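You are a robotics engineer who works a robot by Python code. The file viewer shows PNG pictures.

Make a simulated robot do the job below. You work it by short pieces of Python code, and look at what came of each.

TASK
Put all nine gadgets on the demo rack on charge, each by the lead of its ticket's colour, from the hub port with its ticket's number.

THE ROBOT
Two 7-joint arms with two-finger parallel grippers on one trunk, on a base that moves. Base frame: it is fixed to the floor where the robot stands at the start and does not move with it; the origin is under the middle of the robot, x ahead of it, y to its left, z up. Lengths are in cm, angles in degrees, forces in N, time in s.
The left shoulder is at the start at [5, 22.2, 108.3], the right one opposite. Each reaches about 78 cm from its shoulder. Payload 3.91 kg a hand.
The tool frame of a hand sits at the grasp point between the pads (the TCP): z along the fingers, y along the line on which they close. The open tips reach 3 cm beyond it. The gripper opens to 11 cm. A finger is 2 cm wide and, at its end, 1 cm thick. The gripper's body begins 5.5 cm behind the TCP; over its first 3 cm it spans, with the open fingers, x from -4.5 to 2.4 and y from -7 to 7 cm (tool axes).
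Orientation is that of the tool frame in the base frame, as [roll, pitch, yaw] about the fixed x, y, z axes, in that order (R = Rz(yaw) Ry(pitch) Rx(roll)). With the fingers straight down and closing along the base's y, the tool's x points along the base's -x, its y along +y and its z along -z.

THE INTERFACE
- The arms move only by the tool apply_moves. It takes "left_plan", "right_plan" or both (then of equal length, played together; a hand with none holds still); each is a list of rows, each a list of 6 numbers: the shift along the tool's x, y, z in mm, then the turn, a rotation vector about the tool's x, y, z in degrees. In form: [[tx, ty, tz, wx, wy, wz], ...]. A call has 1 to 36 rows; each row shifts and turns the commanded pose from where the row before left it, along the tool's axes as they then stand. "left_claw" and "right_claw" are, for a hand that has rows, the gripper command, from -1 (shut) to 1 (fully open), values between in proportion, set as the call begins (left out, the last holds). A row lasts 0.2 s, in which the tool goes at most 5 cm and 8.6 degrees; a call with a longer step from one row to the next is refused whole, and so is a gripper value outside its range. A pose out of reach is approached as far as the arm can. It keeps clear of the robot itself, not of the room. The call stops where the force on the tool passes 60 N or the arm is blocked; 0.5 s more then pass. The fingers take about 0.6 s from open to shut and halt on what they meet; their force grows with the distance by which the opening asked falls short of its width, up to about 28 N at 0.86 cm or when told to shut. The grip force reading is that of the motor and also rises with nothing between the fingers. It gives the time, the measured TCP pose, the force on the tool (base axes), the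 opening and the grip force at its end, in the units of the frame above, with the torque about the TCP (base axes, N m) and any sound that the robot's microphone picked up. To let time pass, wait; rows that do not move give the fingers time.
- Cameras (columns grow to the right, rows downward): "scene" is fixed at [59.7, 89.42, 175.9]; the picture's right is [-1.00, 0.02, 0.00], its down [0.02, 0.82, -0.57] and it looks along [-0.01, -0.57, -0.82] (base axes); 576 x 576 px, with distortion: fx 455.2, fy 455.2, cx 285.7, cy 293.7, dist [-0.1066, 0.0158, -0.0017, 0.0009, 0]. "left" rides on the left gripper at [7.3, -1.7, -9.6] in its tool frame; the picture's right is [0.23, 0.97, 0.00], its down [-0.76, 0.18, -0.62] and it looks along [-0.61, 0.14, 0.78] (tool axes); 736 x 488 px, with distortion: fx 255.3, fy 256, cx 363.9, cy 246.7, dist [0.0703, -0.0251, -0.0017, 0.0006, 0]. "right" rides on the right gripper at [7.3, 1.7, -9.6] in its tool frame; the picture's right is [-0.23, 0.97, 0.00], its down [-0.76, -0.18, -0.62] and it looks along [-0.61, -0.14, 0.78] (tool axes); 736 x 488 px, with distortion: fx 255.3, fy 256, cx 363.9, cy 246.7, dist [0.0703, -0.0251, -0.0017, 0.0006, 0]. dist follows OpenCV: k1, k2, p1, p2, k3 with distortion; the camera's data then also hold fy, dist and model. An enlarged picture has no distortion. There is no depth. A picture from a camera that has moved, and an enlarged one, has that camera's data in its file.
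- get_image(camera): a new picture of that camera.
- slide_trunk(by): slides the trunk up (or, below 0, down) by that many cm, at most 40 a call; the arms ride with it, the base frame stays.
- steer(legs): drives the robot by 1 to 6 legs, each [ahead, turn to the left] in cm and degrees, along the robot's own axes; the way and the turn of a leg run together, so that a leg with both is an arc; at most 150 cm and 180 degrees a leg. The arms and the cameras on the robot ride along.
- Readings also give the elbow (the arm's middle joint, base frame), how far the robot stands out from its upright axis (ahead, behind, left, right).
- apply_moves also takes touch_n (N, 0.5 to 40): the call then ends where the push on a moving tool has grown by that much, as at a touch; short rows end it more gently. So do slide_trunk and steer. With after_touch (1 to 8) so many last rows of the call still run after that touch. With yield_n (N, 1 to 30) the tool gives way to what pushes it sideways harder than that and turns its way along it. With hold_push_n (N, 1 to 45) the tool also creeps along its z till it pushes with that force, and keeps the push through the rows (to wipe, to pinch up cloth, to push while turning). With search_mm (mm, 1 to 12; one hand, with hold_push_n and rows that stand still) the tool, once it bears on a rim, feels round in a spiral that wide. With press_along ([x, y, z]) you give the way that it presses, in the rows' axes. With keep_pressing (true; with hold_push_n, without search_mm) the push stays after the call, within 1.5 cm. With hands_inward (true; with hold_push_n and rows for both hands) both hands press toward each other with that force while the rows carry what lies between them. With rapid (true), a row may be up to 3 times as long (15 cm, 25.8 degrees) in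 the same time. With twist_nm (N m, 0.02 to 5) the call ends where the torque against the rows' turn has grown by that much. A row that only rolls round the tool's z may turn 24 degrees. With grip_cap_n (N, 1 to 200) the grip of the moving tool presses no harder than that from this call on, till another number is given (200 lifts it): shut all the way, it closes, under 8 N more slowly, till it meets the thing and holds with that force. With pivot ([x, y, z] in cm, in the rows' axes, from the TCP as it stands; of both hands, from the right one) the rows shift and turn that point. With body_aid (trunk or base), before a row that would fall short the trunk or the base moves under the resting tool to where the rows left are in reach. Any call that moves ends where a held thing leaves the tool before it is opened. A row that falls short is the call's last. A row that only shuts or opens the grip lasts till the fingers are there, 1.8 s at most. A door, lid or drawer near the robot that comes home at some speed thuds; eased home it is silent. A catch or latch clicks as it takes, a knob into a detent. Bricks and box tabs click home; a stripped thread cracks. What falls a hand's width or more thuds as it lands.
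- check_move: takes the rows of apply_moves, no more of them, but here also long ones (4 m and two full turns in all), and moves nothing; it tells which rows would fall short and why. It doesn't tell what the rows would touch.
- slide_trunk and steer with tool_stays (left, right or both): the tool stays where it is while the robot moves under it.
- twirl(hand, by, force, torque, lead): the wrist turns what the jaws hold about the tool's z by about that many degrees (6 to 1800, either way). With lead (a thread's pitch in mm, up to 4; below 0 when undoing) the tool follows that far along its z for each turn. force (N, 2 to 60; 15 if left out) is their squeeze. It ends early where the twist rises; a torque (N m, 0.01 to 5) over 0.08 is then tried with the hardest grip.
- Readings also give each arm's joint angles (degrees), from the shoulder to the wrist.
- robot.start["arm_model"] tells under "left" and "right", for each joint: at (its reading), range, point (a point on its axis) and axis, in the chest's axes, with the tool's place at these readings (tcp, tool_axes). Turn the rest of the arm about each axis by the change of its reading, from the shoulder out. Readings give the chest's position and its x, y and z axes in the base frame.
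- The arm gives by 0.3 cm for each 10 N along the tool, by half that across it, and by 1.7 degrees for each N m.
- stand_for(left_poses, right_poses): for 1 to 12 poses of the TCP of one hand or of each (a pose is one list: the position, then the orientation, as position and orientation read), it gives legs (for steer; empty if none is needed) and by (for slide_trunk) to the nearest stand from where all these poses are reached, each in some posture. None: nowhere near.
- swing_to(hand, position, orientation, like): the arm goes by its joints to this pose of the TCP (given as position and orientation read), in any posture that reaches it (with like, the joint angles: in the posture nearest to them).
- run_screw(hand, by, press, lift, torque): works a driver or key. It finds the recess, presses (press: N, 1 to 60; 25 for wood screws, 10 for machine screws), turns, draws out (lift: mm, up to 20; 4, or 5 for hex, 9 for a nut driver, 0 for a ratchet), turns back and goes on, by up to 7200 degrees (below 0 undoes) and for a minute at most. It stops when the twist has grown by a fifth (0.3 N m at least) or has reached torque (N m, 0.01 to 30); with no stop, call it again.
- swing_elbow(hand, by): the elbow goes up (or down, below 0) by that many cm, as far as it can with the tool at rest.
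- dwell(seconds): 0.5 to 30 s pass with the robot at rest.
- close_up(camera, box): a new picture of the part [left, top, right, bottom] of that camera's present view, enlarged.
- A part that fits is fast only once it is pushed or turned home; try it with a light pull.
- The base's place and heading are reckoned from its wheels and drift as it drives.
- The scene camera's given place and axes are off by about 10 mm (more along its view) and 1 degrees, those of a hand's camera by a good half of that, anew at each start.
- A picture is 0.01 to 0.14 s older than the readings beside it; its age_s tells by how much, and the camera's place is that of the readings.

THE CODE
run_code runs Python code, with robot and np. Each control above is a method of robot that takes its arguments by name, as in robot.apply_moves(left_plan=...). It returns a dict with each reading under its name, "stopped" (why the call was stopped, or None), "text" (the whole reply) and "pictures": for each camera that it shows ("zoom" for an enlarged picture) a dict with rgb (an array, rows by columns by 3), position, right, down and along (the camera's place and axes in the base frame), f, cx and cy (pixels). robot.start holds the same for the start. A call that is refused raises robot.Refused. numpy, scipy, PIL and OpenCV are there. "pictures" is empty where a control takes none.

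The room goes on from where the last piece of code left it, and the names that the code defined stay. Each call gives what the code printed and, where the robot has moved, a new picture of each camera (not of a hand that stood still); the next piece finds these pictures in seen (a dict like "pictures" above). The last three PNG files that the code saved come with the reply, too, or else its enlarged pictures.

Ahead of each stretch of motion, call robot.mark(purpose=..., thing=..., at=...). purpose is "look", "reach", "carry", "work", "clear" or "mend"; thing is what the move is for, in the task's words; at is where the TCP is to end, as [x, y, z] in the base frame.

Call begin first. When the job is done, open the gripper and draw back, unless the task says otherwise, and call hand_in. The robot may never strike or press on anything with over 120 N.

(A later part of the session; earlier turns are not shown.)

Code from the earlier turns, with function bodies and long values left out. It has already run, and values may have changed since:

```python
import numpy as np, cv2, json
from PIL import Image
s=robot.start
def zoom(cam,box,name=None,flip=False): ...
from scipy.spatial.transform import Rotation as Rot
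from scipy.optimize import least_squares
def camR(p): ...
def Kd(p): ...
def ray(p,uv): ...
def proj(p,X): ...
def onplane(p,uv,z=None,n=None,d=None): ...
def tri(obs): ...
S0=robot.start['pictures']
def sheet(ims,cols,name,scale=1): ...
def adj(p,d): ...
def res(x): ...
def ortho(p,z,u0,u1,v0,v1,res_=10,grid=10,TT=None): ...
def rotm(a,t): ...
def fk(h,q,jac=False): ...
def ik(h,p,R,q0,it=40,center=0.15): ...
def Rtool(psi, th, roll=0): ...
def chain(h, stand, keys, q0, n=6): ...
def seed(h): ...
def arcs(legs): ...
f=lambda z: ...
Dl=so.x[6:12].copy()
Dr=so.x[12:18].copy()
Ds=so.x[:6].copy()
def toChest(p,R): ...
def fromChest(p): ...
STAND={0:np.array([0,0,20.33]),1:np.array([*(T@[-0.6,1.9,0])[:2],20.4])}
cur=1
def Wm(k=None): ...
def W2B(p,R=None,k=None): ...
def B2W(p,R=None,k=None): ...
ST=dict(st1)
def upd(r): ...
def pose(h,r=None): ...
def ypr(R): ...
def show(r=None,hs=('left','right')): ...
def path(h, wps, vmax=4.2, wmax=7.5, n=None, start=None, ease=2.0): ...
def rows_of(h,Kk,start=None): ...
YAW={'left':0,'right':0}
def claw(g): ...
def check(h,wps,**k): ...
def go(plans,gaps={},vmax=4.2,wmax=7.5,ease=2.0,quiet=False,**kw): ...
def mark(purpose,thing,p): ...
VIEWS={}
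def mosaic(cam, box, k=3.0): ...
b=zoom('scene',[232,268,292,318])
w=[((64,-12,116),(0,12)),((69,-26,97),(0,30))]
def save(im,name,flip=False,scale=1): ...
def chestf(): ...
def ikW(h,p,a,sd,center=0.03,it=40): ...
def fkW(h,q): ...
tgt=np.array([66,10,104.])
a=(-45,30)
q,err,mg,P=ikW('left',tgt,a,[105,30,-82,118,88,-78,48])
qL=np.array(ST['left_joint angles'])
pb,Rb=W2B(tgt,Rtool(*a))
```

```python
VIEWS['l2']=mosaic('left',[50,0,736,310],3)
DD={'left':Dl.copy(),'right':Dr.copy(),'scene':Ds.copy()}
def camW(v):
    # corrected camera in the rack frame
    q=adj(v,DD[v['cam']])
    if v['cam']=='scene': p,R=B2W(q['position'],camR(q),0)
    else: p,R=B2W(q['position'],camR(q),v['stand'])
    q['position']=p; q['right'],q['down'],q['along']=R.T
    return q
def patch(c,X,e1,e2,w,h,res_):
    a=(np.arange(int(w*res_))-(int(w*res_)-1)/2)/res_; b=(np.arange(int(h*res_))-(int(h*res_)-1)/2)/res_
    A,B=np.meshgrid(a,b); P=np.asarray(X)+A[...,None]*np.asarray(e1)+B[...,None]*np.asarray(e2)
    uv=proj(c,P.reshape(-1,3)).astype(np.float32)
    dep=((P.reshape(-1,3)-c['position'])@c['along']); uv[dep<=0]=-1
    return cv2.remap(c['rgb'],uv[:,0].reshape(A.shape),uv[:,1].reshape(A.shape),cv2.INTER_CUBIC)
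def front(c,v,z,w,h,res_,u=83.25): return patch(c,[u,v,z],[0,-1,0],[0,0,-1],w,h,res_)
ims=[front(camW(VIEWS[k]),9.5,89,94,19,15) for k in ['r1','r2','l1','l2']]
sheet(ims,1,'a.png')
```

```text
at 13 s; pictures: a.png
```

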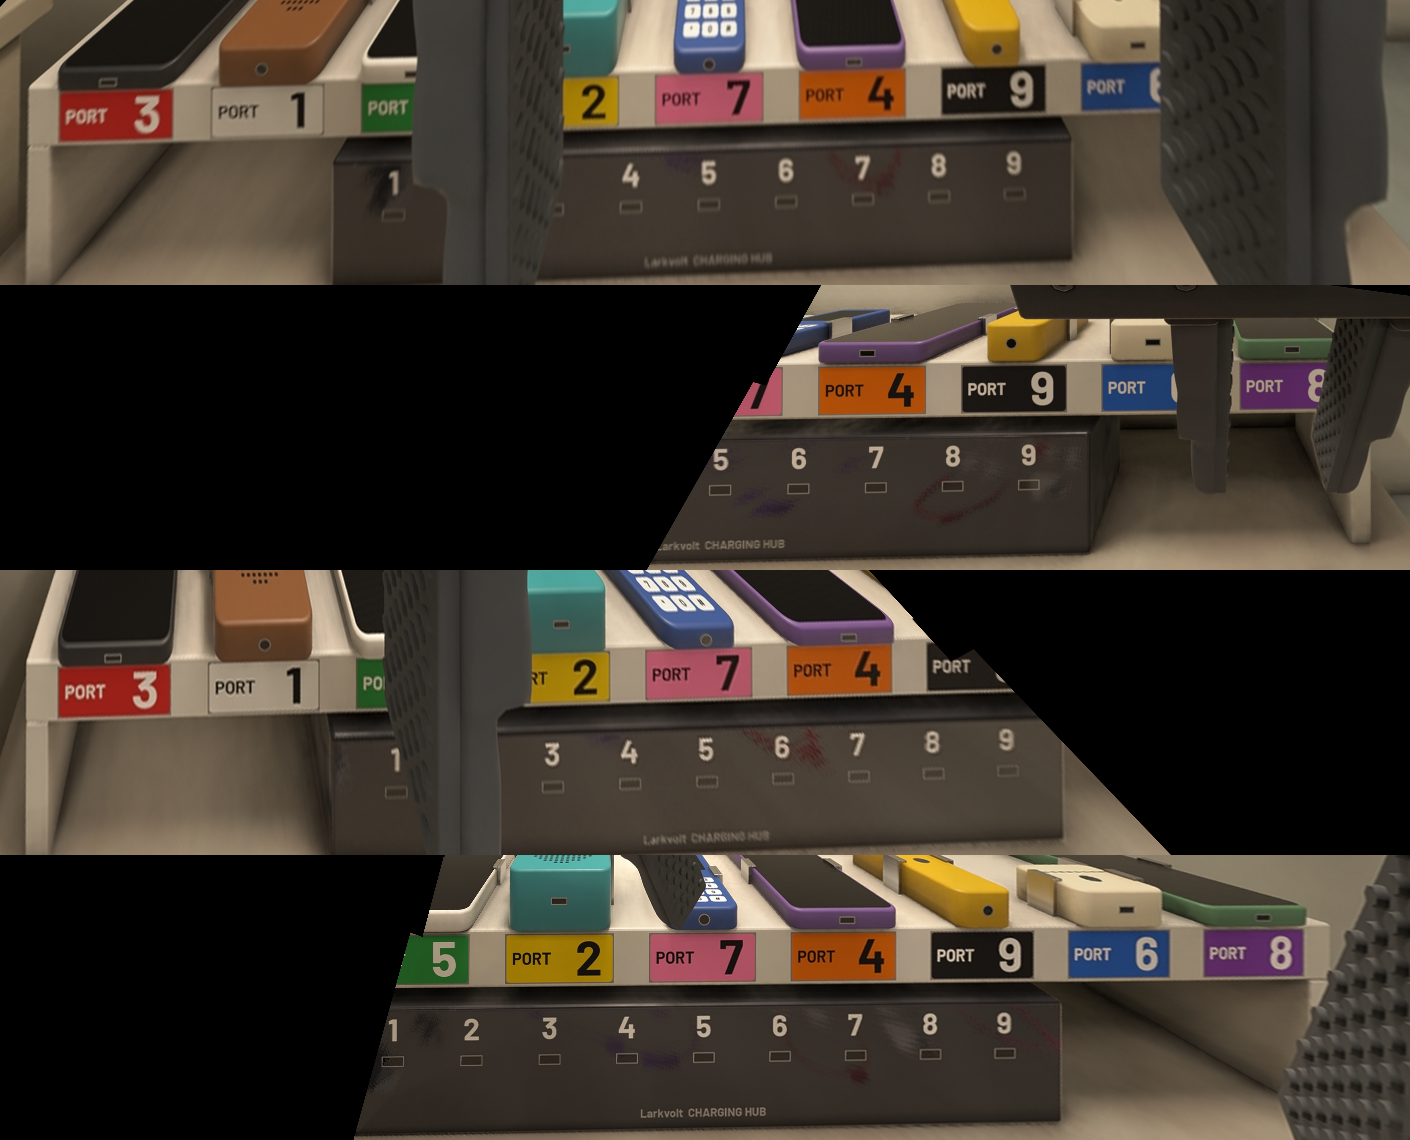

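```python
picks={'r1':(0,{'p1':(393,215),'p4':(630,207),'p5':(708,204),'p6':(786,202),'p7':(863,199),'p8':(939,197),'p9':(1014,194),'g1':(107,82),'g2':(261,69),'g5':(708,64),'g6':(854,61),'g7':(996,49),'g8':(1138,45)}),
'r2':(1,{'p5':(720,490),'p6':(798,489),'p7':(875,488),'p8':(952,486),'p9':(1028,485),'g6':(867,353),'g7':(1011,343),'g8':(1153,342),'g9':(1292,349)}),
'l1':(2,{'p1':(396,792),'p3':(552,787),'p4':(630,784),'p5':(707,782),'p6':(783,779),'p7':(859,776),'p8':(933,773),'p9':(1008,771),'g1':(113,658),'g2':(264,644),'g4':(561,624),'g5':(706,639),'g6':(849,637)}),
'l2':(3,{'p1':(393,1061),'p2':(471,1060),'p3':(549,1059),'p4':(627,1058),'p5':(703,1057),'p6':(780,1056),'p7':(855,1055),'p8':(930,1054),'p9':(1005,1053),'g4':(559,901),'g5':(704,919),'g6':(847,920),'g7':(988,910),'g8':(1126,909),'g9':(1263,917)})}
def symcentre(c,X,nm,search=0.2,res_=60):
    w,h=((1.75,1.0) if nm[0]=='p' else ((0.95,0.85) if nm in('g2','g5','g7') else (1.35,0.75)))
    X=np.array(X,float); sc_=0
    for it in range(3):
        big=front(c,X[1],X[2],w+4*search,h+4*search,res_,X[0]).astype(np.float32)
        big=cv2.GaussianBlur(big,(0,0),1.0)-cv2.GaussianBlur(big,(0,0),9)
        m=int(round(2*search*res_)); tp=big[m:-m,m:-m][::-1,::-1].copy()
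        cc=cv2.matchTemplate(big,tp,cv2.TM_CCOEFF_NORMED); j,i=np.unravel_index(cc.argmax(),cc.shape); sc_=cc.max()
        if not(0<i<cc.shape[1]-1 and 0<j<cc.shape[0]-1): return X,0,big
        di=(cc[j,i-1]-cc[j,i+1])/(2*(cc[j,i-1]-2*cc[j,i]+cc[j,i+1])); dj=(cc[j-1,i]-cc[j+1,i])/(2*(cc[j-1,i]-2*cc[j,i]+cc[j+1,i]))
        X[1]-=(i+di-m)/2/res_; X[2]-=(j+dj-m)/2/res_; search=0.08
    return X,sc_,front(c,X[1],X[2],2.0,1.2,res_,X[0])
OBS={}; th_=[]
for k,(row,pk) in picks.items():
    c=camW(VIEWS[k]); OBS[k]={}
    for nm,(x,y) in pk.items():
        X=[83.25,9.5-(x-704.5)/15,89-(y-285*row-142)/15]
        X2,s_,im=symcentre(c,X,nm,0.12); OBS[k][nm]=proj(c,X2)
        im=im.copy(); cv2.putText(im,'%s %s %.2f'%(k,nm,s_),(2,10),0,0.35,(0,255,255),1); im[35:37,59:61]=(255,0,0); th_.append(im)
sheet(th_,10,'a.png')
LM={}
def rackpts(x):
    P={'p%d'%i:np.array([83.25,9.5+(5-i)*x[0],x[1]]) for i in range(1,10)}
    for i in range(9): P['g%d'%(i+1)]=x[2+3*i:5+3*i]
    return P
RK=np.r_[5.2,84.8,np.array([[83.2,9.5+(4-i)*9.8,94] for i in range(9)]).ravel()]
EXTRA=[]
def BA(verbose=True):
    global RK,LM
    sts=sorted({VIEWS[k]['stand'] for k in OBS}); ks=list(OBS)
    x0=np.r_[DD['left'],DD['right'],RK,np.concatenate([STAND[s_] for s_ in sts]),np.zeros(6*len(ks))]
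    o=41+3*len(sts)
    def unpack(x):
        DD['left'],DD['right']=x[:6].copy(),x[6:12].copy()
        for i,s_ in enumerate(sts): STAND[s_]=x[41+3*i:44+3*i].copy()
        return rackpts(x[12:41])
    def one(k,P,d):
        c=adj(camW({a:b for a,b in VIEWS[k].items() if a!='rgb'}),d); ns=list(OBS[k]); X=np.array([P[n] for n in ns])
        dist=np.linalg.norm(X-c['position'],axis=1)
        return (proj(c,X)-np.array([OBS[k][n] for n in ns]))/c['f']*dist[:,None],dist
    def f(x):
        P=unpack(x); r=[]
        for i,k in enumerate(ks):
            e,dist=one(k,P,x[o+6*i:o+6*i+6]); r.append((e/(0.004+0.0003*dist[:,None])).ravel())
        G=x[14:41].reshape(9,3); vv=G[:,1]-np.polyval(np.polyfit(range(9),G[:,1],1),range(9))
        r+=[x[[0,1,2,6,7,8]]/0.35,x[[3,4,5,9,10,11]]/0.35,(G[:,0]-G[:,0].mean())/0.02,vv/0.05,(G[:,2]-94)/5,(x[o:].reshape(-1,6)/[.025,.025,.025,.08,.08,.08]).ravel()]
        for g in EXTRA: r.append(g())
        return np.concatenate(r)
    s_=least_squares(f,x0,loss='soft_l1',f_scale=2.0); LM=unpack(s_.x); RK=s_.x[12:41].copy()
    sd=np.sqrt(np.diag(np.linalg.inv(s_.jac.T@s_.jac)))
    if verbose:
        with np.printoptions(precision=3):
            print('cost',round(s_.cost,1),'L',DD['left'],'+-',sd[:6]); print('R',DD['right'],'+-',sd[6:12]); print('stands',{k:STAND[k] for k in sts}); print('sp,z',RK[:2],sd[12:14]); print(RK[2:].reshape(9,3).T)
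            for i,k in enumerate(ks): print(k,'rms mm %.2f'%(10*np.sqrt((one(k,LM,s_.x[o+6*i:o+6*i+6])[0]**2).mean())),'raw %.2f'%(10*np.sqrt((one(k,LM,np.zeros(6))[0]**2).mean())),s_.x[o+6*i:o+6*i+6])
BA()
```

```text
cost 10.0 L [-0.54  -0.038  0.225 -0.147  0.357 -0.148] +- [0.093 0.156 0.095 0.129 0.12  0.11 ]
R [ 0.247  0.236 -0.843  0.023  0.135  0.072] +- [0.12  0.141 0.129 0.147 0.107 0.118]
stands {1: array([ 0.134, -0.2  , 21.797])}
sp,z [ 5.216 84.91 ] [0.006 0.176]
[[ 83.257  83.263  83.263  83.261  83.268  83.262  83.265  83.265  83.263]
 [ 48.831  39.     29.168  19.334   9.502  -0.324 -10.148 -19.974 -29.803]
 [ 94.162  94.744  94.     95.547  94.241  94.144  94.743  94.738  94.134]]
r1 rms mm 0.05 raw 0.54 [ 0.008 -0.009  0.003  0.013 -0.017 -0.119]
r2 rms mm 0.04 raw 0.75 [-0.007  0.01  -0.006 -0.012  0.024  0.127]
l1 rms mm 0.05 raw 0.29 [-0.004  0.008 -0.001 -0.026 -0.004 -0.001]
l2 rms mm 0.02 raw 0.25 [ 0.002 -0.009  0.002  0.018  0.021 -0.007]
at 13 s; pictures: a.png
```

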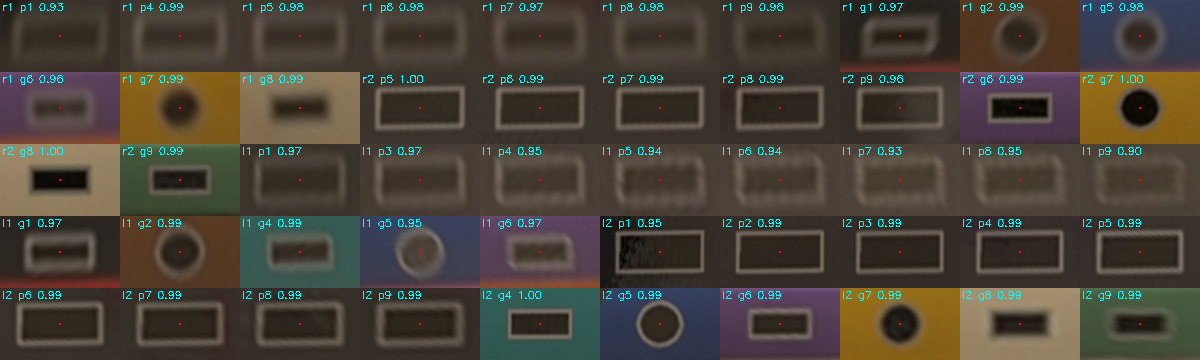

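```python
def zoomv(cam,box):
    t=zoom(cam,box); p=dict(t); p.update(cam=cam,stand=cur)
    if cam!='scene': p.update(tcp=np.array(ST[cam+'_position']),tR=Rot.from_euler('xyz',ST[cam+'_orientation'],degrees=True).as_matrix(),gap=ST[cam+'_finger_gap'])
    return p
MOUNT={}
for h in ['left','right']:
    vs=[v for v in VIEWS.values() if v['cam']==h]
    for v in vs: print(h,v['tR'].T@(v['position']-v['tcp']),Rot.from_matrix(v['tR'].T@camR(v)).as_rotvec(degrees=True))
    MOUNT[h]=(np.mean([v['tR'].T@(v['position']-v['tcp']) for v in vs],0),Rot.from_matrix([v['tR'].T@camR(v) for v in vs]).mean().as_matrix())
def camT(v):
    q=dict(v); p,R=MOUNT[v['cam']]; q['position']=p; q['right'],q['down'],q['along']=R.T
    return adj(q,DD[v['cam']])
def line(im,c,A,B,col=(0,255,255),th=1):
    a,b=proj(c,np.array([A,B],float)); cv2.line(im,tuple((a*16).astype(int)),tuple((b*16).astype(int)),col,th,cv2.LINE_AA,4)
def fingers(v):
    im=v['rgb'].copy(); c=camT(v); g=v['gap']/2
    for s_ in (-1,1):
        q=[[1,s_*g,3],[1,s_*(g+1),3],[-1,s_*(g+1),3],[-1,s_*g,3]]
        for i in range(4): line(im,c,q[i],q[(i+1)%4]); line(im,c,q[i],np.array(q[i])-[0,0,2.5])
    return im
fr=zoomv('right',[295,175,418,257]); fl1=zoomv('left',[175,155,298,237]); fl2=zoomv('left',[425,200,548,282])
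sheet([fr['rgb'],fingers(fr)],2,'a.png'); sheet([fingers(fl1),fingers(fl2)],2,'b.png')
```

```text
left [ 7.3  -1.71 -9.44] [-32.48 -25.91  73.74]
left [ 7.23 -1.81 -9.35] [-32.47 -25.73  73.81]
right [ 7.26  1.7  -9.69] [-27.41 -34.55  98.69]
right [ 7.23  1.74 -9.51] [-27.33 -34.51  98.68]
at 13 s; pictures: a.png, b.png
```

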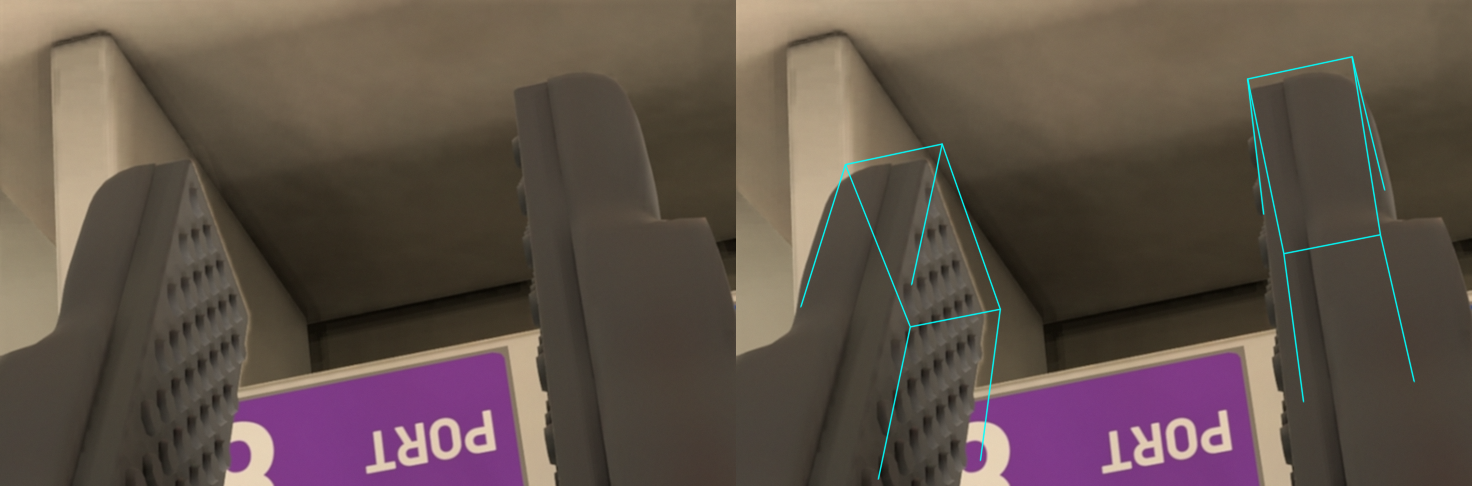

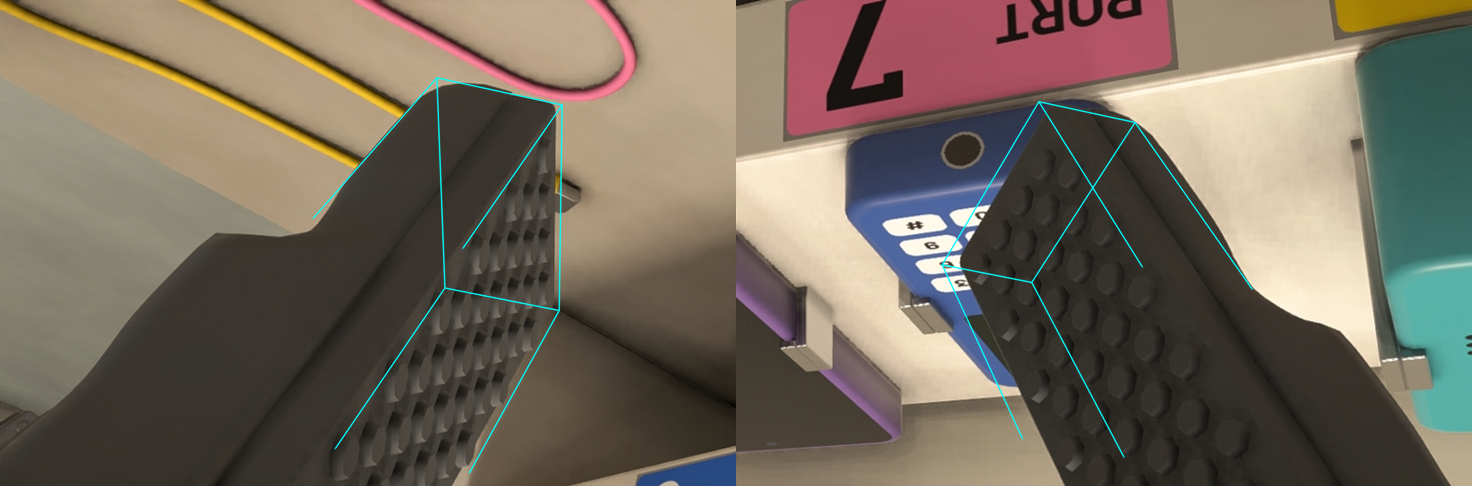

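```python
import inspect
PV=np.array([.025,.025,.025,.08,.08,.08])
def BA(verbose=True):
    global RK,LM
    sts=sorted({VIEWS[k]['stand'] for k in OBS}); ks=list(OBS)
    x0=np.r_[DD['left'],DD['right'],RK,np.concatenate([STAND[s_] for s_ in sts]),np.zeros(6*len(ks))]
    o=41+3*len(sts); VV={k:{a:b for a,b in VIEWS[k].items() if a!='rgb'} for k in ks}
    def unpack(x):
        DD['left'],DD['right']=x[:6].copy(),x[6:12].copy()
        for i,s_ in enumerate(sts): STAND[s_]=x[41+3*i:44+3*i].copy()
        return rackpts(x[12:41])
    def one(k,P,d):
        c=adj(camW(VV[k]),d); ns=list(OBS[k]); X=np.array([P[n] for n in ns])
        dist=np.linalg.norm(X-c['position'],axis=1)
        return (proj(c,X)-np.array([OBS[k][n] for n in ns]))/c['f']*dist[:,None],dist
    def f(x):
        P=unpack(x); r=[]
        for i,k in enumerate(ks):
            e,dist=one(k,P,x[o+6*i:o+6*i+6]); r.append((e/(0.003+0.0001*dist[:,None])).ravel())
        G=x[14:41].reshape(9,3); vv=G[:,1]-np.polyval(np.polyfit(range(9),G[:,1],1),range(9))
        r+=[x[[0,1,2,6,7,8]]/0.4,x[[3,4,5,9,10,11]]/0.4,(G[:,0]-G[:,0].mean())/0.02,vv/0.05,(G[:,2]-94)/5,(x[o:].reshape(-1,6)/PV).ravel()]
        for g in EXTRA: r.append(g())
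        return np.concatenate(r)
    s_=least_squares(f,x0,loss='soft_l1',f_scale=2.0,x_scale='jac'); LM=unpack(s_.x); RK=s_.x[12:41].copy()
    sd=np.sqrt(np.diag(np.linalg.inv(s_.jac.T@s_.jac)))
    if verbose:
        with np.printoptions(precision=3):
            print('cost',round(s_.cost,1),'L',DD['left'],'+-',sd[:6]); print('R',DD['right'],'+-',sd[6:12]); print('stands',{k:STAND[k] for k in sts}); print('sp,z',RK[:2],sd[12:14]); print(RK[2:].reshape(9,3).T)
            for i,k in enumerate(ks): print(k,'rms mm %.2f'%(10*np.sqrt((one(k,LM,s_.x[o+6*i:o+6*i+6])[0]**2).mean())),'raw %.2f'%(10*np.sqrt((one(k,LM,np.zeros(6))[0]**2).mean())),s_.x[o+6*i:o+6*i+6])
PV=np.array([.003,.003,.003,.004,.004,.004]); BA()
PV=np.array([.06,.06,.06,.1,.1,.1]); BA()
for i in range(3):
    g=robot.get_image(camera='left'); p=g['pictures']['left']; print(p['position'],p['along'],g.get('left_position'),g.get('left_orientation'))
print(g.keys())
```

```text
cost 98.6 L [-0.743 -0.044  0.266 -0.244  0.118  0.014] +- [0.03  0.047 0.028 0.02  0.031 0.028]
R [-0.001  0.397 -0.927  0.164 -0.011  0.185] +- [0.055 0.052 0.035 0.03  0.031 0.03 ]
stands {1: array([ 0.031, -0.205, 21.537])}
sp,z [ 5.218 84.982] [0.002 0.061]
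[[ 83.219  83.242  83.24   83.238  83.271  83.271  83.256  83.231  83.187]
 [ 48.8    39.     29.157  19.348   9.502  -0.339 -10.166 -19.966 -29.733]
 [ 94.337  94.865  94.     95.618  94.301  94.205  94.822  94.836  94.258]]
r1 rms mm 0.14 raw 0.17 [-0.    -0.003  0.001  0.002 -0.001 -0.009]
r2 rms mm 0.12 raw 0.17 [ 0.     0.003 -0.001 -0.002  0.001  0.009]
l1 rms mm 0.17 raw 0.19 [-0.     0.004 -0.001 -0.003 -0.002  0.002]
l2 rms mm 0.04 raw 0.08 [ 0.    -0.004  0.001  0.003  0.002 -0.002]
cost 13.0 L [-0.576 -0.022  0.245 -0.159  0.312 -0.111] +- [0.133 0.19  0.127 0.152 0.142 0.131]
R [ 0.238  0.201 -0.872 -0.039  0.064  0.108] +- [0.167 0.163 0.163 0.172 0.131 0.135]
stands {1: array([ 0.123, -0.19 , 21.745])}
sp,z [ 5.214 84.935] [0.009 0.206]
[[ 83.253  83.257  83.26   83.256  83.265  83.259  83.261  83.263  83.263]
 [ 48.813  38.99   29.162  19.334   9.507  -0.317 -10.143 -19.973 -29.808]
 [ 94.17   94.76   94.     95.566  94.262  94.167  94.766  94.76   94.154]]
r1 rms mm 0.02 raw 0.53 [ 0.041 -0.034  0.01  -0.007 -0.031 -0.113]
r2 rms mm 0.03 raw 0.87 [-0.035  0.039 -0.023  0.004  0.035  0.124]
l1 rms mm 0.04 raw 0.34 [-0.023  0.024  0.002 -0.003  0.002 -0.004]
l2 rms mm 0.02 raw 0.27 [ 0.012 -0.025  0.003 -0.007  0.016 -0.003]
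[ 46.49  36.86 108.53] [ 0.89 -0.26 -0.37] None None
[ 46.49  36.86 108.53] [ 0.89 -0.26 -0.37] None None
[ 46.49  36.86 108.53] [ 0.89 -0.26 -0.37] None None
dict_keys(['stopped', 'text', 'taken', 'pictures'])
at 13 s; pictures: none, as the robot has not moved
```

```python
PV=np.array([.04,.04,.04,.08,.08,.08]); BA(False)
def top(c,u,v,z,w,h,res_): return patch(c,[u,v,z],[0,-1,0],[-1,0,0],w,h,res_)
def ticks(im,c1,c2,res_,step=1):
    # c1: value at centre across (falls to the right), c2: value at centre down (falls downward)
    im=im.copy(); h,w=im.shape[:2]
    for a in np.arange(np.ceil((c1-w/2/res_)/step)*step,c1+w/2/res_,step):
        x=int(round((c1-a)*res_+(w-1)/2))
        if 0<=x<w: im[::6,x]=(0,255,255); cv2.putText(im,'%g'%round(a,2),(x+2,10),0,0.35,(0,255,255),1)
    for a in np.arange(np.ceil((c2-h/2/res_)/step)*step,c2+h/2/res_,step):
        y=int(round((c2-a)*res_+(h-1)/2))
        if 0<=y<h: im[y,::6]=(0,255,255); cv2.putText(im,'%g'%round(a,2),(2,y-2),0,0.35,(0,255,255),1)
    return im
ims=[ticks(top(camW(VIEWS[k]),74.5,-9,80.9,9,8,50),-9,74.5,50) for k in ['r1','r2','l2']]
ims+=[ticks(front(camW(VIEWS[k]),0,83,9,8,50),0,83,50) for k in ['r1','r2','l2']]
sheet(ims,3,'a.png')
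```

```text
at 13 s; pictures: a.png
```

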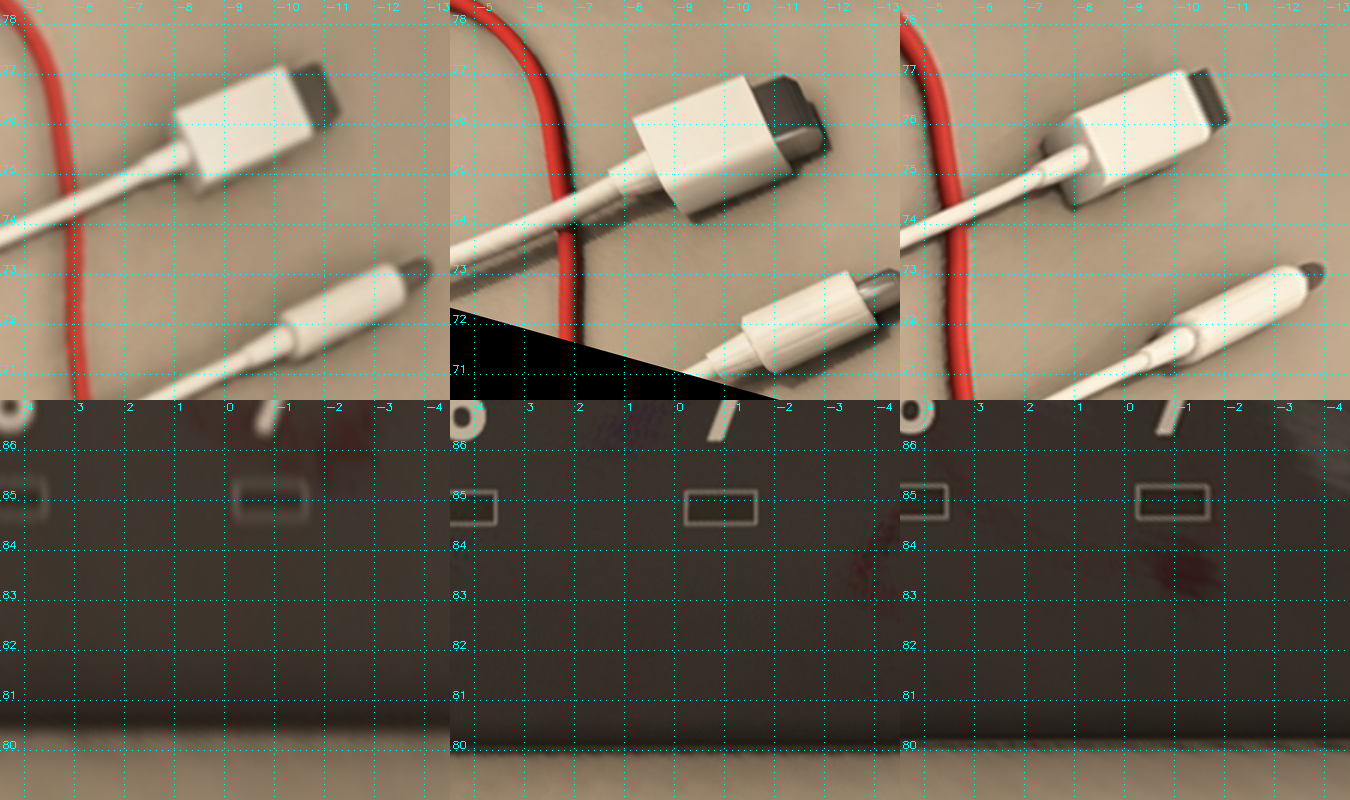

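```python
ZT=80.05
MS={'left':[],'right':[]}; CAMP={}
for v in VIEWS.values():
    if v['cam']!='scene': MS[v['cam']].append((v['tR'].T@(v['position']-v['tcp']),v['tR'].T@camR(v)))
for h in MS:
    p=S0[h]; tR=Rot.from_euler('xyz',s[h+'_orientation'],degrees=True).as_matrix(); MS[h].append((tR.T@(p['position']-s[h+'_position']),tR.T@camR(p)))
    MOUNT[h]=(np.array([7.27,-1.72 if h=='left' else 1.72,-9.57]),Rot.from_matrix([m[1] for m in MS[h]]).mean().as_matrix())
def upd(r):
    for k,v in r.items():
        if k!='pictures': ST[k]=v
    for h in ('left','right'):
        p=r.get('pictures',{}).get(h)
        if p is not None and h+'_position' in r:
            tR=Rot.from_euler('xyz',r[h+'_orientation'],degrees=True).as_matrix(); MS[h].append((tR.T@(p['position']-r[h+'_position']),tR.T@camR(p)))
    return r
def tcp_from_cam(c):
    t=camT(c); R=camR(c)@camR(t).T
    return c['position']-R@t['position'],R
def go(plans,gaps={},vmax=4.2,wmax=7.5,ease=2.0,quiet=False,starts={},n=None,**kw):
    Ks={h:path(h,w,vmax,wmax,ease=ease,start=starts.get(h)) for h,w in plans.items()}; N=n or max(len(k) for k in Ks.values())
    Ks={h:path(h,w,vmax,wmax,n=N,ease=ease,start=starts.get(h)) for h,w in plans.items()}
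    RW={h:rows_of(h,Ks[h],starts.get(h)) for h in Ks}
    for i in range(0,N,36):
        a={h+'_plan':RW[h][i:i+36] for h in RW}
        for h,g in gaps.items(): a[h+'_claw']=claw(g)
        r=upd(robot.apply_moves(**a,**kw))
        if r['stopped']: break
    for h in Ks: YAW[h]=Ks[h][-1,3]
    if not quiet: show(r,tuple(plans))
    return r
def dirv(psi): return np.array([np.cos(np.radians(psi)),np.sin(np.radians(psi)),0])
def grasp_tcp(u,v,psi,th,s0,Lb=2.35,h0=0.08):
    C=np.array([u,v,ZT+h0])+dirv(psi)*(s0-Lb/2); return C-Rtool(psi,th)@[1,0,2.95]
g=grasp_tcp(75.85,-9.45,-68,30,0.4); print(g)
w=[((72,-2,94),(-60,30)),(g+[0,0,3.5],(-68,30))]
check('left',w+[(g,(-68,30))])
mark('reach','white lead hub plug',g)
r=go({'left':w},{'left':3.0}); print(r['pictures'].keys())
VIEWS['l3']=mosaic('left',[240,60,736,300],3); save(VIEWS['l3']['rgb'],'a.png',True,0.9)
```

```text
[75.33 -8.17 83.18]
left 10 rows: every row is in reach
t 15.3 stopped None
  left W [75.42 -8.02 86.54] ypr [-67.63  30.1    0.09] F [-0.19  0.61  0.5 ] tq [0.01, -0.03, 0.0] gap 3.0 0.0 q [82.4, -0.7, -90.3, 70.0, 80.0, -57.2, 6.0]
   ["left joints allow a turn about the tool's z of: [170.0, -170.0]"]
dict_keys([])
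at 15 s; pictures: scene, left, a.png
```

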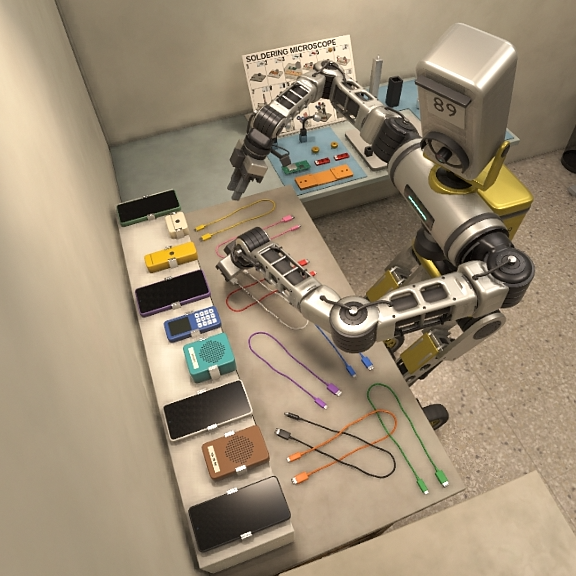

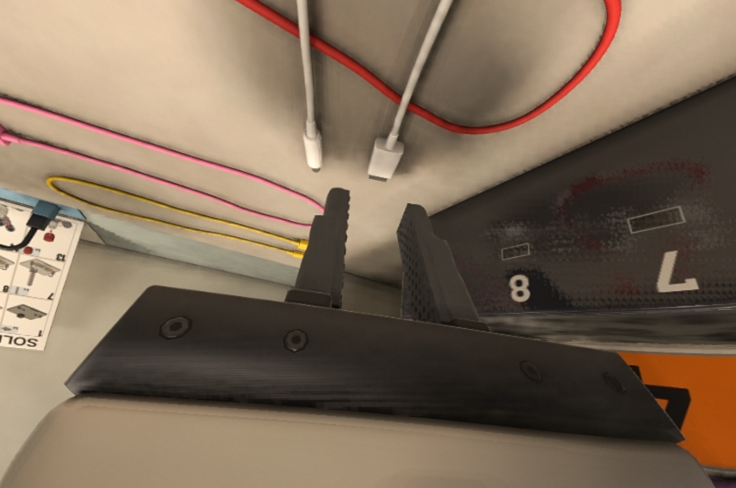

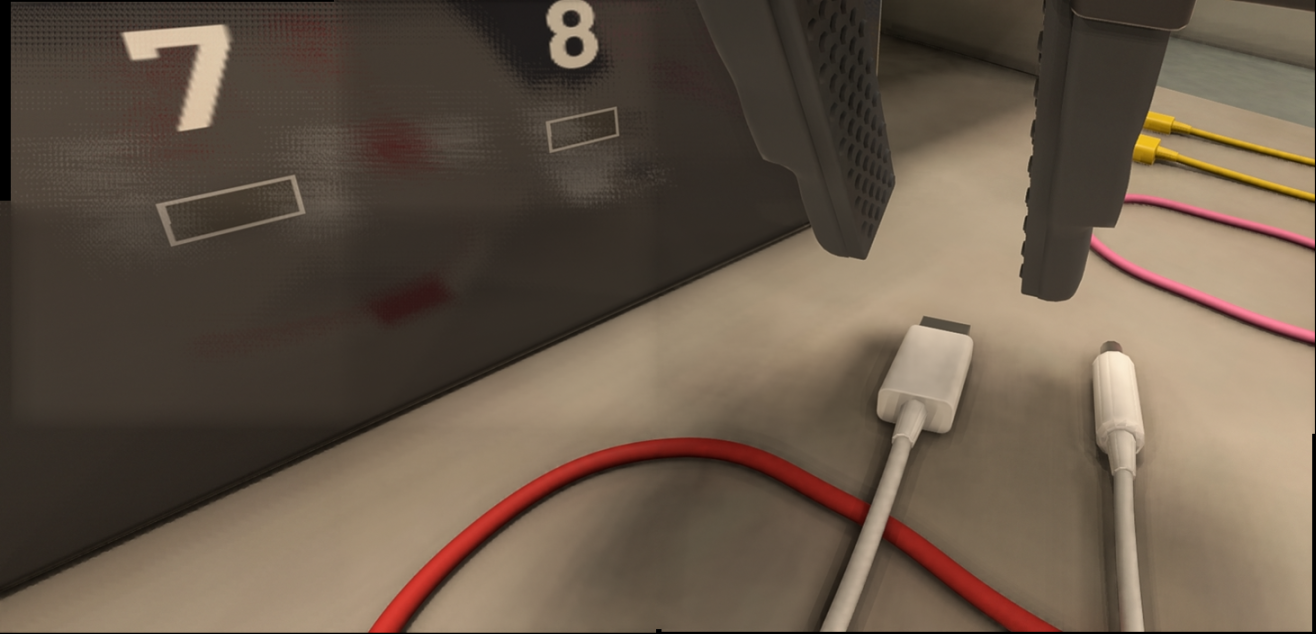

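```python
from scipy.spatial import ConvexHull
from scipy.ndimage import map_coordinates
def measure(k,names,search=0.25,minsc=0.85):
    c=camW(VIEWS[k]); o={}; ims=[]
    for nm in names:
        X2,s_,im=symcentre(c,LM[nm],nm,search)
        if s_>minsc: o[nm]=proj(c,X2)
        print(k,nm,'%.2f'%s_,(X2-LM[nm])[1:],end=' | ')
    print(); return o
OBS['l3']=measure('l3',['p7','p8'],0.25,0.7); BA()
DIM={'A':dict(Lb=2.35,Wb=1.6,Hb=0.8,r=0.17,Ls=0.95,Ws=1.2,Hs=0.45,c=0.1,cl=0.2),
     'C':dict(Lb=2.25,Wb=1.15,Hb=0.65,r=0.17,Ls=0.7,Ws=0.83,Hs=0.26,c=0.06,cl=0.15),
     'B':dict(Lb=2.3,Wb=0.95,Hb=0.95,r=0.47,Ls=0.9,Ws=0.55,Hs=0.55,c=0.12,cl=0.2)}
def ring(x,W,H,r,n=6):
    r=min(r,W/2,H/2); P=[]
    for k,(a,b) in enumerate([(1,1),(-1,1),(-1,-1),(1,-1)]):
        for t in np.linspace(0,np.pi/2,n)+k*np.pi/2: P.append([x,a*(W/2-r)+r*np.cos(t),b*(H/2-r)+r*np.sin(t)])
    return np.array(P)
def parts(kind,d=None):
    d=d or DIM[kind]; e=0.04; rs=0.27 if kind=='B' else 0.01
    body=np.r_[ring(-d['Lb'],d['Wb']-2*e,d['Hb']-2*e,d['r']-e),ring(-d['Lb']+e,d['Wb'],d['Hb'],d['r']),ring(-e,d['Wb'],d['Hb'],d['r']),ring(0,d['Wb']-2*e,d['Hb']-2*e,d['r']-e)]
    shell=np.r_[ring(0,d['Ws'],d['Hs'],rs),ring(d['Ls']-d['cl'],d['Ws'],d['Hs'],rs),ring(d['Ls'],d['Ws']-2*d['c'],d['Hs']-2*d['c'],rs)]
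    rel=np.r_[ring(-d['Lb'],.58,.58,.3),ring(-d['Lb']-2.5,.45,.45,.3)]
    return body,shell,rel
def Rplug(psi,pit=0,rol=0): return Rot.from_euler('xyz',[rol,-pit,psi],degrees=True).as_matrix()
def hull2(c,P):
    uv=proj(c,P); i=ConvexHull(uv).vertices; return uv[i],i
def inside(poly,pts,m=0):
    pl=poly.astype(np.float32).reshape(-1,1,2); return np.array([cv2.pointPolygonTest(pl,(float(a),float(b)),True)>-m for a,b in pts])
def finger_polys(v,gap=None):
    c=camT(v); g=(gap or v['gap'])/2+0.03; out=[]
    for s_ in (-1,1):
        out.append(hull2(c,np.array([[x,s_*y,z] for x in(-1.02,1.02) for y in(g,g+1.1) for z in(2.98,-4)]))[0])
    return out
def silh(c,kind,p,R,d=None,occ=(),step=5):
    B,S,Rl=[q@R.T+p for q in parts(kind,d)]; hb,ib=hull2(c,B); hs,is_=hull2(c,S); hr,_=hull2(c,Rl)
    behind=(c['position']-p)@R[:,0]<0; out=[]
    for pi,(h,ii) in enumerate([(hb,ib),(hs,is_)]):
        for k in range(len(h)):
            a,b=h[k],h[(k+1)%len(h)]; L=np.linalg.norm(b-a)
            if L<1e-6: continue
            n=int(L/step+((k*0.618)%1)); nr=np.array([b[1]-a[1],a[0]-b[0]])/L
            for t in (np.arange(n)+.5)/max(n,1): out.append((pi,ii[k],ii[(k+1)%len(h)],t,*(a+(b-a)*t),*nr))
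    o=np.array(out); pts=o[:,4:6]; ok=~inside(hr,pts,2)
    ok&=np.where(o[:,0]==1,~inside(hb,pts,3),True if behind else ~inside(hs,pts,3))
    for pl in occ: ok&=~inside(pl,pts,4)
    H_,W_=c['rgb'].shape[:2]; ok&=(pts[:,0]>3)&(pts[:,0]<W_-4)&(pts[:,1]>3)&(pts[:,1]<H_-4)
    return o[ok]
def edges(c,o,rng):
    if '_f' not in c: c['_f']=cv2.GaussianBlur(np.sqrt(c['rgb'].astype(np.float32)+4)*16,(0,0),0.9)
    t=np.arange(-rng-1,rng+1.01,0.5); P=o[:,None,4:6]+t[None,:,None]*o[:,None,6:8]; tg=o[:,None,[7,6]]*[1,-1]
    V=sum(np.stack([map_coordinates(c['_f'][...,ch],[(P+k*tg)[...,1],(P+k*tg)[...,0]],order=1,mode='nearest') for ch in range(3)],-1) for k in(-1.5,0,1.5))/3
    D=V[:,4:]-V[:,:-4]; Dm=D.mean(-1,keepdims=True); G=np.sqrt(Dm[...,0]**2+9*((D-Dm)**2).mean(-1)); tt=t[2:-2]
    Gw=G*np.exp(-0.5*(tt/(0.9*rng))**2); j=Gw.argmax(1).clip(1,len(tt)-2); i=np.arange(len(o))
    a,b,cc=G[i,j-1],G[i,j],G[i,j+1]; dd=np.where(a-2*b+cc<-1e-6,(a-cc)/(2*(a-2*b+cc)-1e-9),0).clip(-1,1)
    return tt[j]+dd*0.5,b
def fitplug(cams,kind,model,x0,sig,occs=None,rngs=(0.25,0.15,0.08,0.05,0.04),wshell=1.0):
    # model(x,i)->(p,R,dims)
    x=np.array(x0,float); x0=x.copy()
    for rg in rngs:
        data=[]
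        for i,c in enumerate(cams):
            p,R,d=model(x,i); k=c['f']/((p-c['position'])@c['along'])
            o=silh(c,kind,p,R,d,occs[i] if occs else (),step=max(2,k*0.05)); off,g=edges(c,o,max(2,round(rg*k)))
            data.append((o,o[:,4:6]+off[:,None]*o[:,6:8],np.clip(g/14,0,1)*np.where(o[:,0]==1,wshell,1),max(0.8,k*rg*0.2)))
        def f(x):
            r=[]
            for i,c in enumerate(cams):
                p,R,d=model(x,i); B,S,_=parts(kind,d); o,e,w,sg=data[i]; uv=proj(c,np.r_[B,S]@R.T+p); k=(o[:,0]*len(B)).astype(int)
                q=uv[k+o[:,1].astype(int)]*(1-o[:,3:4])+uv[k+o[:,2].astype(int)]*o[:,3:4]; z=((q-e)*o[:,6:8]).sum(1)/sg
                r.append(w*0.5*np.sign(z)*np.sqrt(np.log1p(z*z)))
            return np.r_[np.concatenate(r),(x-x0)/sig]
        x=least_squares(f,x,x_scale=sig,max_nfev=25).x
    return x
def drawplug(c,kind,p,R,d=None,occ=(),size=None,half=2.6):
    im=c['rgb'].copy(); o=silh(c,kind,p,R,d,occ,step=4)
    k=c['f']/((p-c['position'])@c['along']); m=proj(c,p-R[:,0]*0.8); sc_=(size or 420)/(2*half*k); n=size or 420
    A=np.array([[-sc_,0,n/2+sc_*m[0]],[0,-sc_,n/2+sc_*m[1]]]) if c['cam']!='scene' else np.array([[sc_,0,n/2-sc_*m[0]],[0,sc_,n/2-sc_*m[1]]])
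    im=cv2.warpAffine(im,A,(n,n),flags=cv2.INTER_CUBIC)
    for q in o[:,4:6]@A[:,:2].T+A[:,2]: cv2.circle(im,(int(q[0]*8),int(q[1]*8)),5,(0,255,255),-1,cv2.LINE_AA,3)
    return im
def zoom_at(cam,X,k=6):
    g=robot.get_image(camera=cam)['pictures'][cam]; g=dict(g,cam=cam,stand=cur); m=proj(camW(g),X); W_,H_=(576,576) if cam=='scene' else (736,488)
    w,h=W_/k,H_/k; x=np.clip(m[0]-w/2,0,W_-w-1); y=np.clip(m[1]-h/2,0,H_-h-1)
    return zoomv(cam,[x,y,x+w+.5,y+h+.5])
zl=zoom_at('left',[75.9,-9.5,80.5]); zr=zoom_at('right',[75.9,-9.5,80.5])
cams=[camW(zl),camW(zr),camW(VIEWS['r1'])]
def model(x,i):
    d=dict(DIM['A']); d.update(Lb=x[4],Wb=x[5],Hb=x[6],Ls=x[7],Ws=x[8],Hs=x[9])
    return x[:3]+(x[10+3*i:13+3*i]),Rplug(x[3]),d
x=fitplug(cams,'A',model,[76.3,-10.55,80.47,-68,2.35,1.6,.8,.95,1.2,.45]+[0]*9,np.array([1,1,.3,5,.3,.3,.3,.3,.2,.2]+[.08]*9))
print(np.round(x,3)); sheet([drawplug(c,'A',*model(x,i)) for i,c in enumerate(cams)],3,'a.png')
```

```text
l3 p7 0.97 [0.12 0.11] | l3 p8 0.96 [0.13 0.09] | 
cost 16.8 L [-0.515 -0.044  0.266 -0.223  0.347 -0.148] +- [0.08  0.141 0.081 0.095 0.117 0.109]
R [ 0.356  0.197 -0.834 -0.09   0.118  0.088] +- [0.091 0.123 0.108 0.123 0.104 0.116]
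stands {1: array([ 0.148, -0.141, 21.799])}
sp,z [ 5.208 84.986] [0.005 0.158]
[[ 83.245  83.248  83.251  83.246  83.256  83.249  83.252  83.255  83.257]
 [ 48.764  38.953  29.137  19.321   9.506  -0.304 -10.118 -19.936 -29.76 ]
 [ 94.21   94.798  94.     95.604  94.301  94.207  94.804  94.798  94.192]]
r1 rms mm 0.03 raw 0.75 [ 0.013 -0.04   0.006  0.004 -0.039 -0.128]
r2 rms mm 0.03 raw 1.10 [-0.01   0.043 -0.012 -0.008  0.044  0.136]
l1 rms mm 0.04 raw 0.51 [-0.031  0.02   0.004 -0.    -0.008 -0.016]
l2 rms mm 0.02 raw 0.85 [ 0.036 -0.004 -0.034  0.007  0.042  0.046]
l3 rms mm 0.01 raw 0.46 [-0.009 -0.016  0.033 -0.015 -0.02  -0.034]
[ 76.54 -10.45  80.5  -66.38   2.38   1.59   0.81   0.91   1.28   0.19   0.01  -0.01  -0.01  -0.05   0.01   0.     0.04   0.     0.01]
at 15 s; pictures: a.png
```

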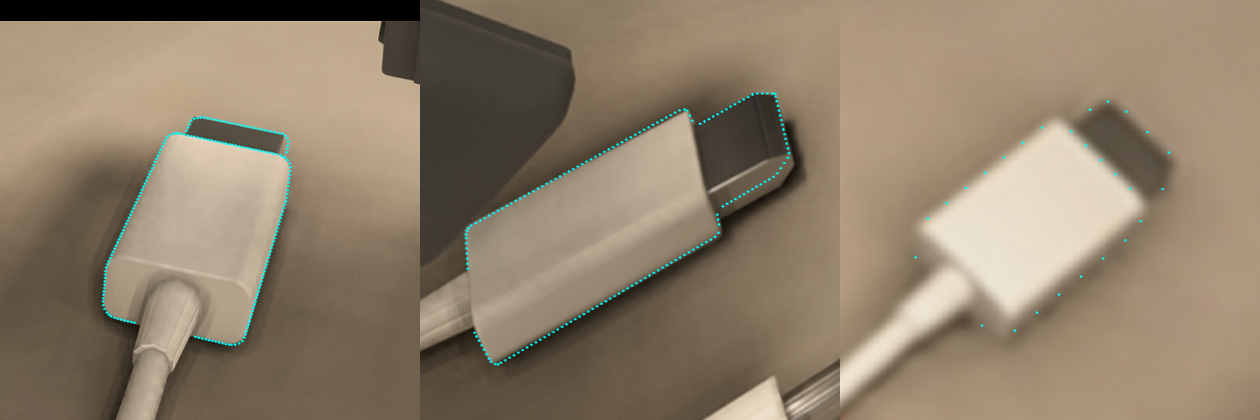

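```python
DIM['A'].update(Lb=2.4,Wb=1.6,Hb=0.8,Ls=0.9)
def model(x,i):
    d=dict(DIM['A']); d.update(Ls=x[4]); return x[:3]+(x[5+3*i:8+3*i]),Rplug(x[3]),d
cams=cams[:2]
x=fitplug(cams,'A',model,[76.54,-10.45,80.5,-66.4,.9]+[0]*6,np.array([1,1,.3,5,.3]+[.08]*6),rngs=(0.06,0.04,0.03))
print(np.round(x,3)); 
ims=[drawplug(c,'A',*model(x,i),size=700,half=2.1) for i,c in enumerate(cams)]
sheet(ims,2,'a.png')
print(tcp_from_cam(cams[0])[0],ypr(tcp_from_cam(cams[0])[1]),pose('left')[0])
```

```text
[ 76.56 -10.46  80.46 -66.43   0.9    0.02  -0.04   0.01  -0.02   0.04  -0.01]
[75.27 -8.26 86.56] [-67.8   30.04  -0.1 ] [75.36 -8.1  86.54]
at 15 s; pictures: a.png
```

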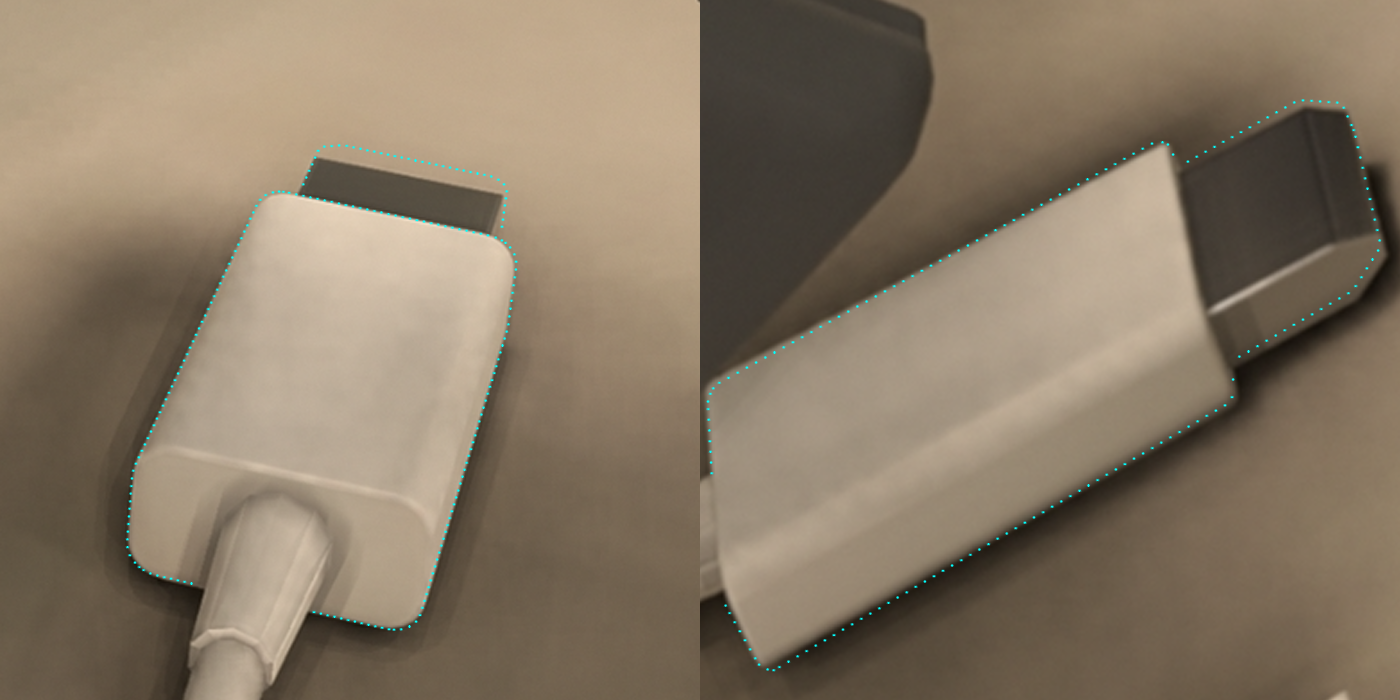

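```python
def model(x,i):
    d=dict(DIM['A']); d.update(Ls=x[6],c=x[7],cl=x[8],r=x[9],Lb=x[10]); return x[:3]+(x[11+3*i:14+3*i]),Rplug(*x[3:6]),d
x=fitplug(cams,'A',model,[76.55,-10.45,80.45,-66.4,-1.5,0,.9,.12,.22,.17,2.4]+[0]*6,np.array([1,1,.3,5,4,3,.3,.05,.08,.1,.1]+[.08]*6),rngs=(0.07,0.05,0.04,0.03))
with np.printoptions(precision=3): print(x)
ims=[drawplug(c,'A',*model(x,i),size=600,half=2.1) for i,c in enumerate(cams)]
sheet(ims,2,'a.png')
```

```text
[ 76.569 -10.511  80.435 -65.555  -3.121   0.184   0.797   0.096   0.195   0.187   2.499   0.015   0.011   0.007  -0.015  -0.011  -0.008]
at 15 s; pictures: a.png
```

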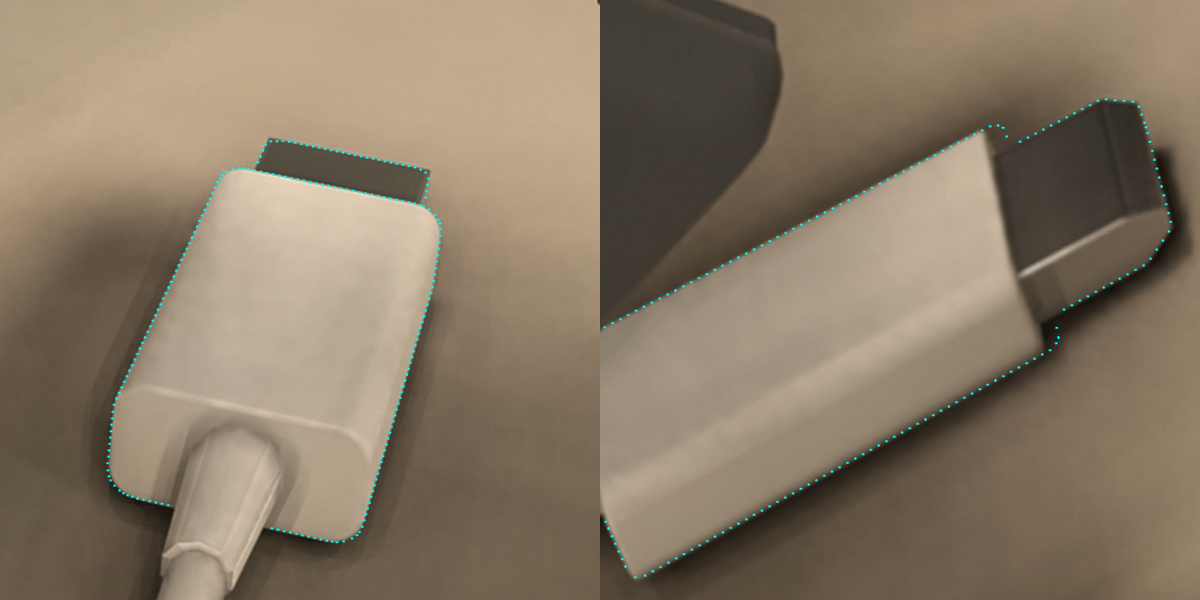

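```python
def parts(kind,d=None):
    d=d or DIM[kind]; e=d.get('e',0.015); rs=0.27 if kind=='B' else 0.01
    body=np.r_[ring(-d['Lb'],d['Wb']-2*e,d['Hb']-2*e,d['r']-e),ring(-d['Lb']+e,d['Wb'],d['Hb'],d['r']),ring(-e,d['Wb'],d['Hb'],d['r']),ring(0,d['Wb']-2*e,d['Hb']-2*e,d['r']-e)]
    shell=np.r_[ring(0,d['Ws'],d['Hs'],rs),ring(d['Ls']-d['cl'],d['Ws'],d['Hs'],rs),ring(d['Ls'],d['Ws']-2*d['c'],d['Hs']-2*d['c'],rs)]
    rel=np.r_[ring(-d['Lb'],.58,.58,.3),ring(-d['Lb']-2.5,.45,.45,.3)]
    return body,shell,rel
def model(x,i):
    d=dict(DIM['A']); d.update(Ls=x[6],c=x[7],cl=x[8],r=x[9]); return x[:3]+(x[10+3*i:13+3*i]),Rplug(*x[3:6]),d
x=fitplug(cams,'A',model,[76.53,-10.43,80.45,-66,-1.5,0,.88,.12,.22,.2]+[0]*6,np.array([1,1,.3,5,4,3,.3,.05,.08,.1]+[.08]*6),rngs=(0.07,0.05,0.04,0.03))
with np.printoptions(precision=3): print(x)
ims=[drawplug(c,'A',*model(x,i),size=600,half=2.1) for i,c in enumerate(cams)]
sheet(ims,2,'a.png')
```

```text
[ 76.514 -10.436  80.474 -65.657  -2.899   0.544   0.889   0.136   0.197   0.194   0.022   0.019   0.016  -0.022  -0.019  -0.015]
at 15 s; pictures: a.png
```

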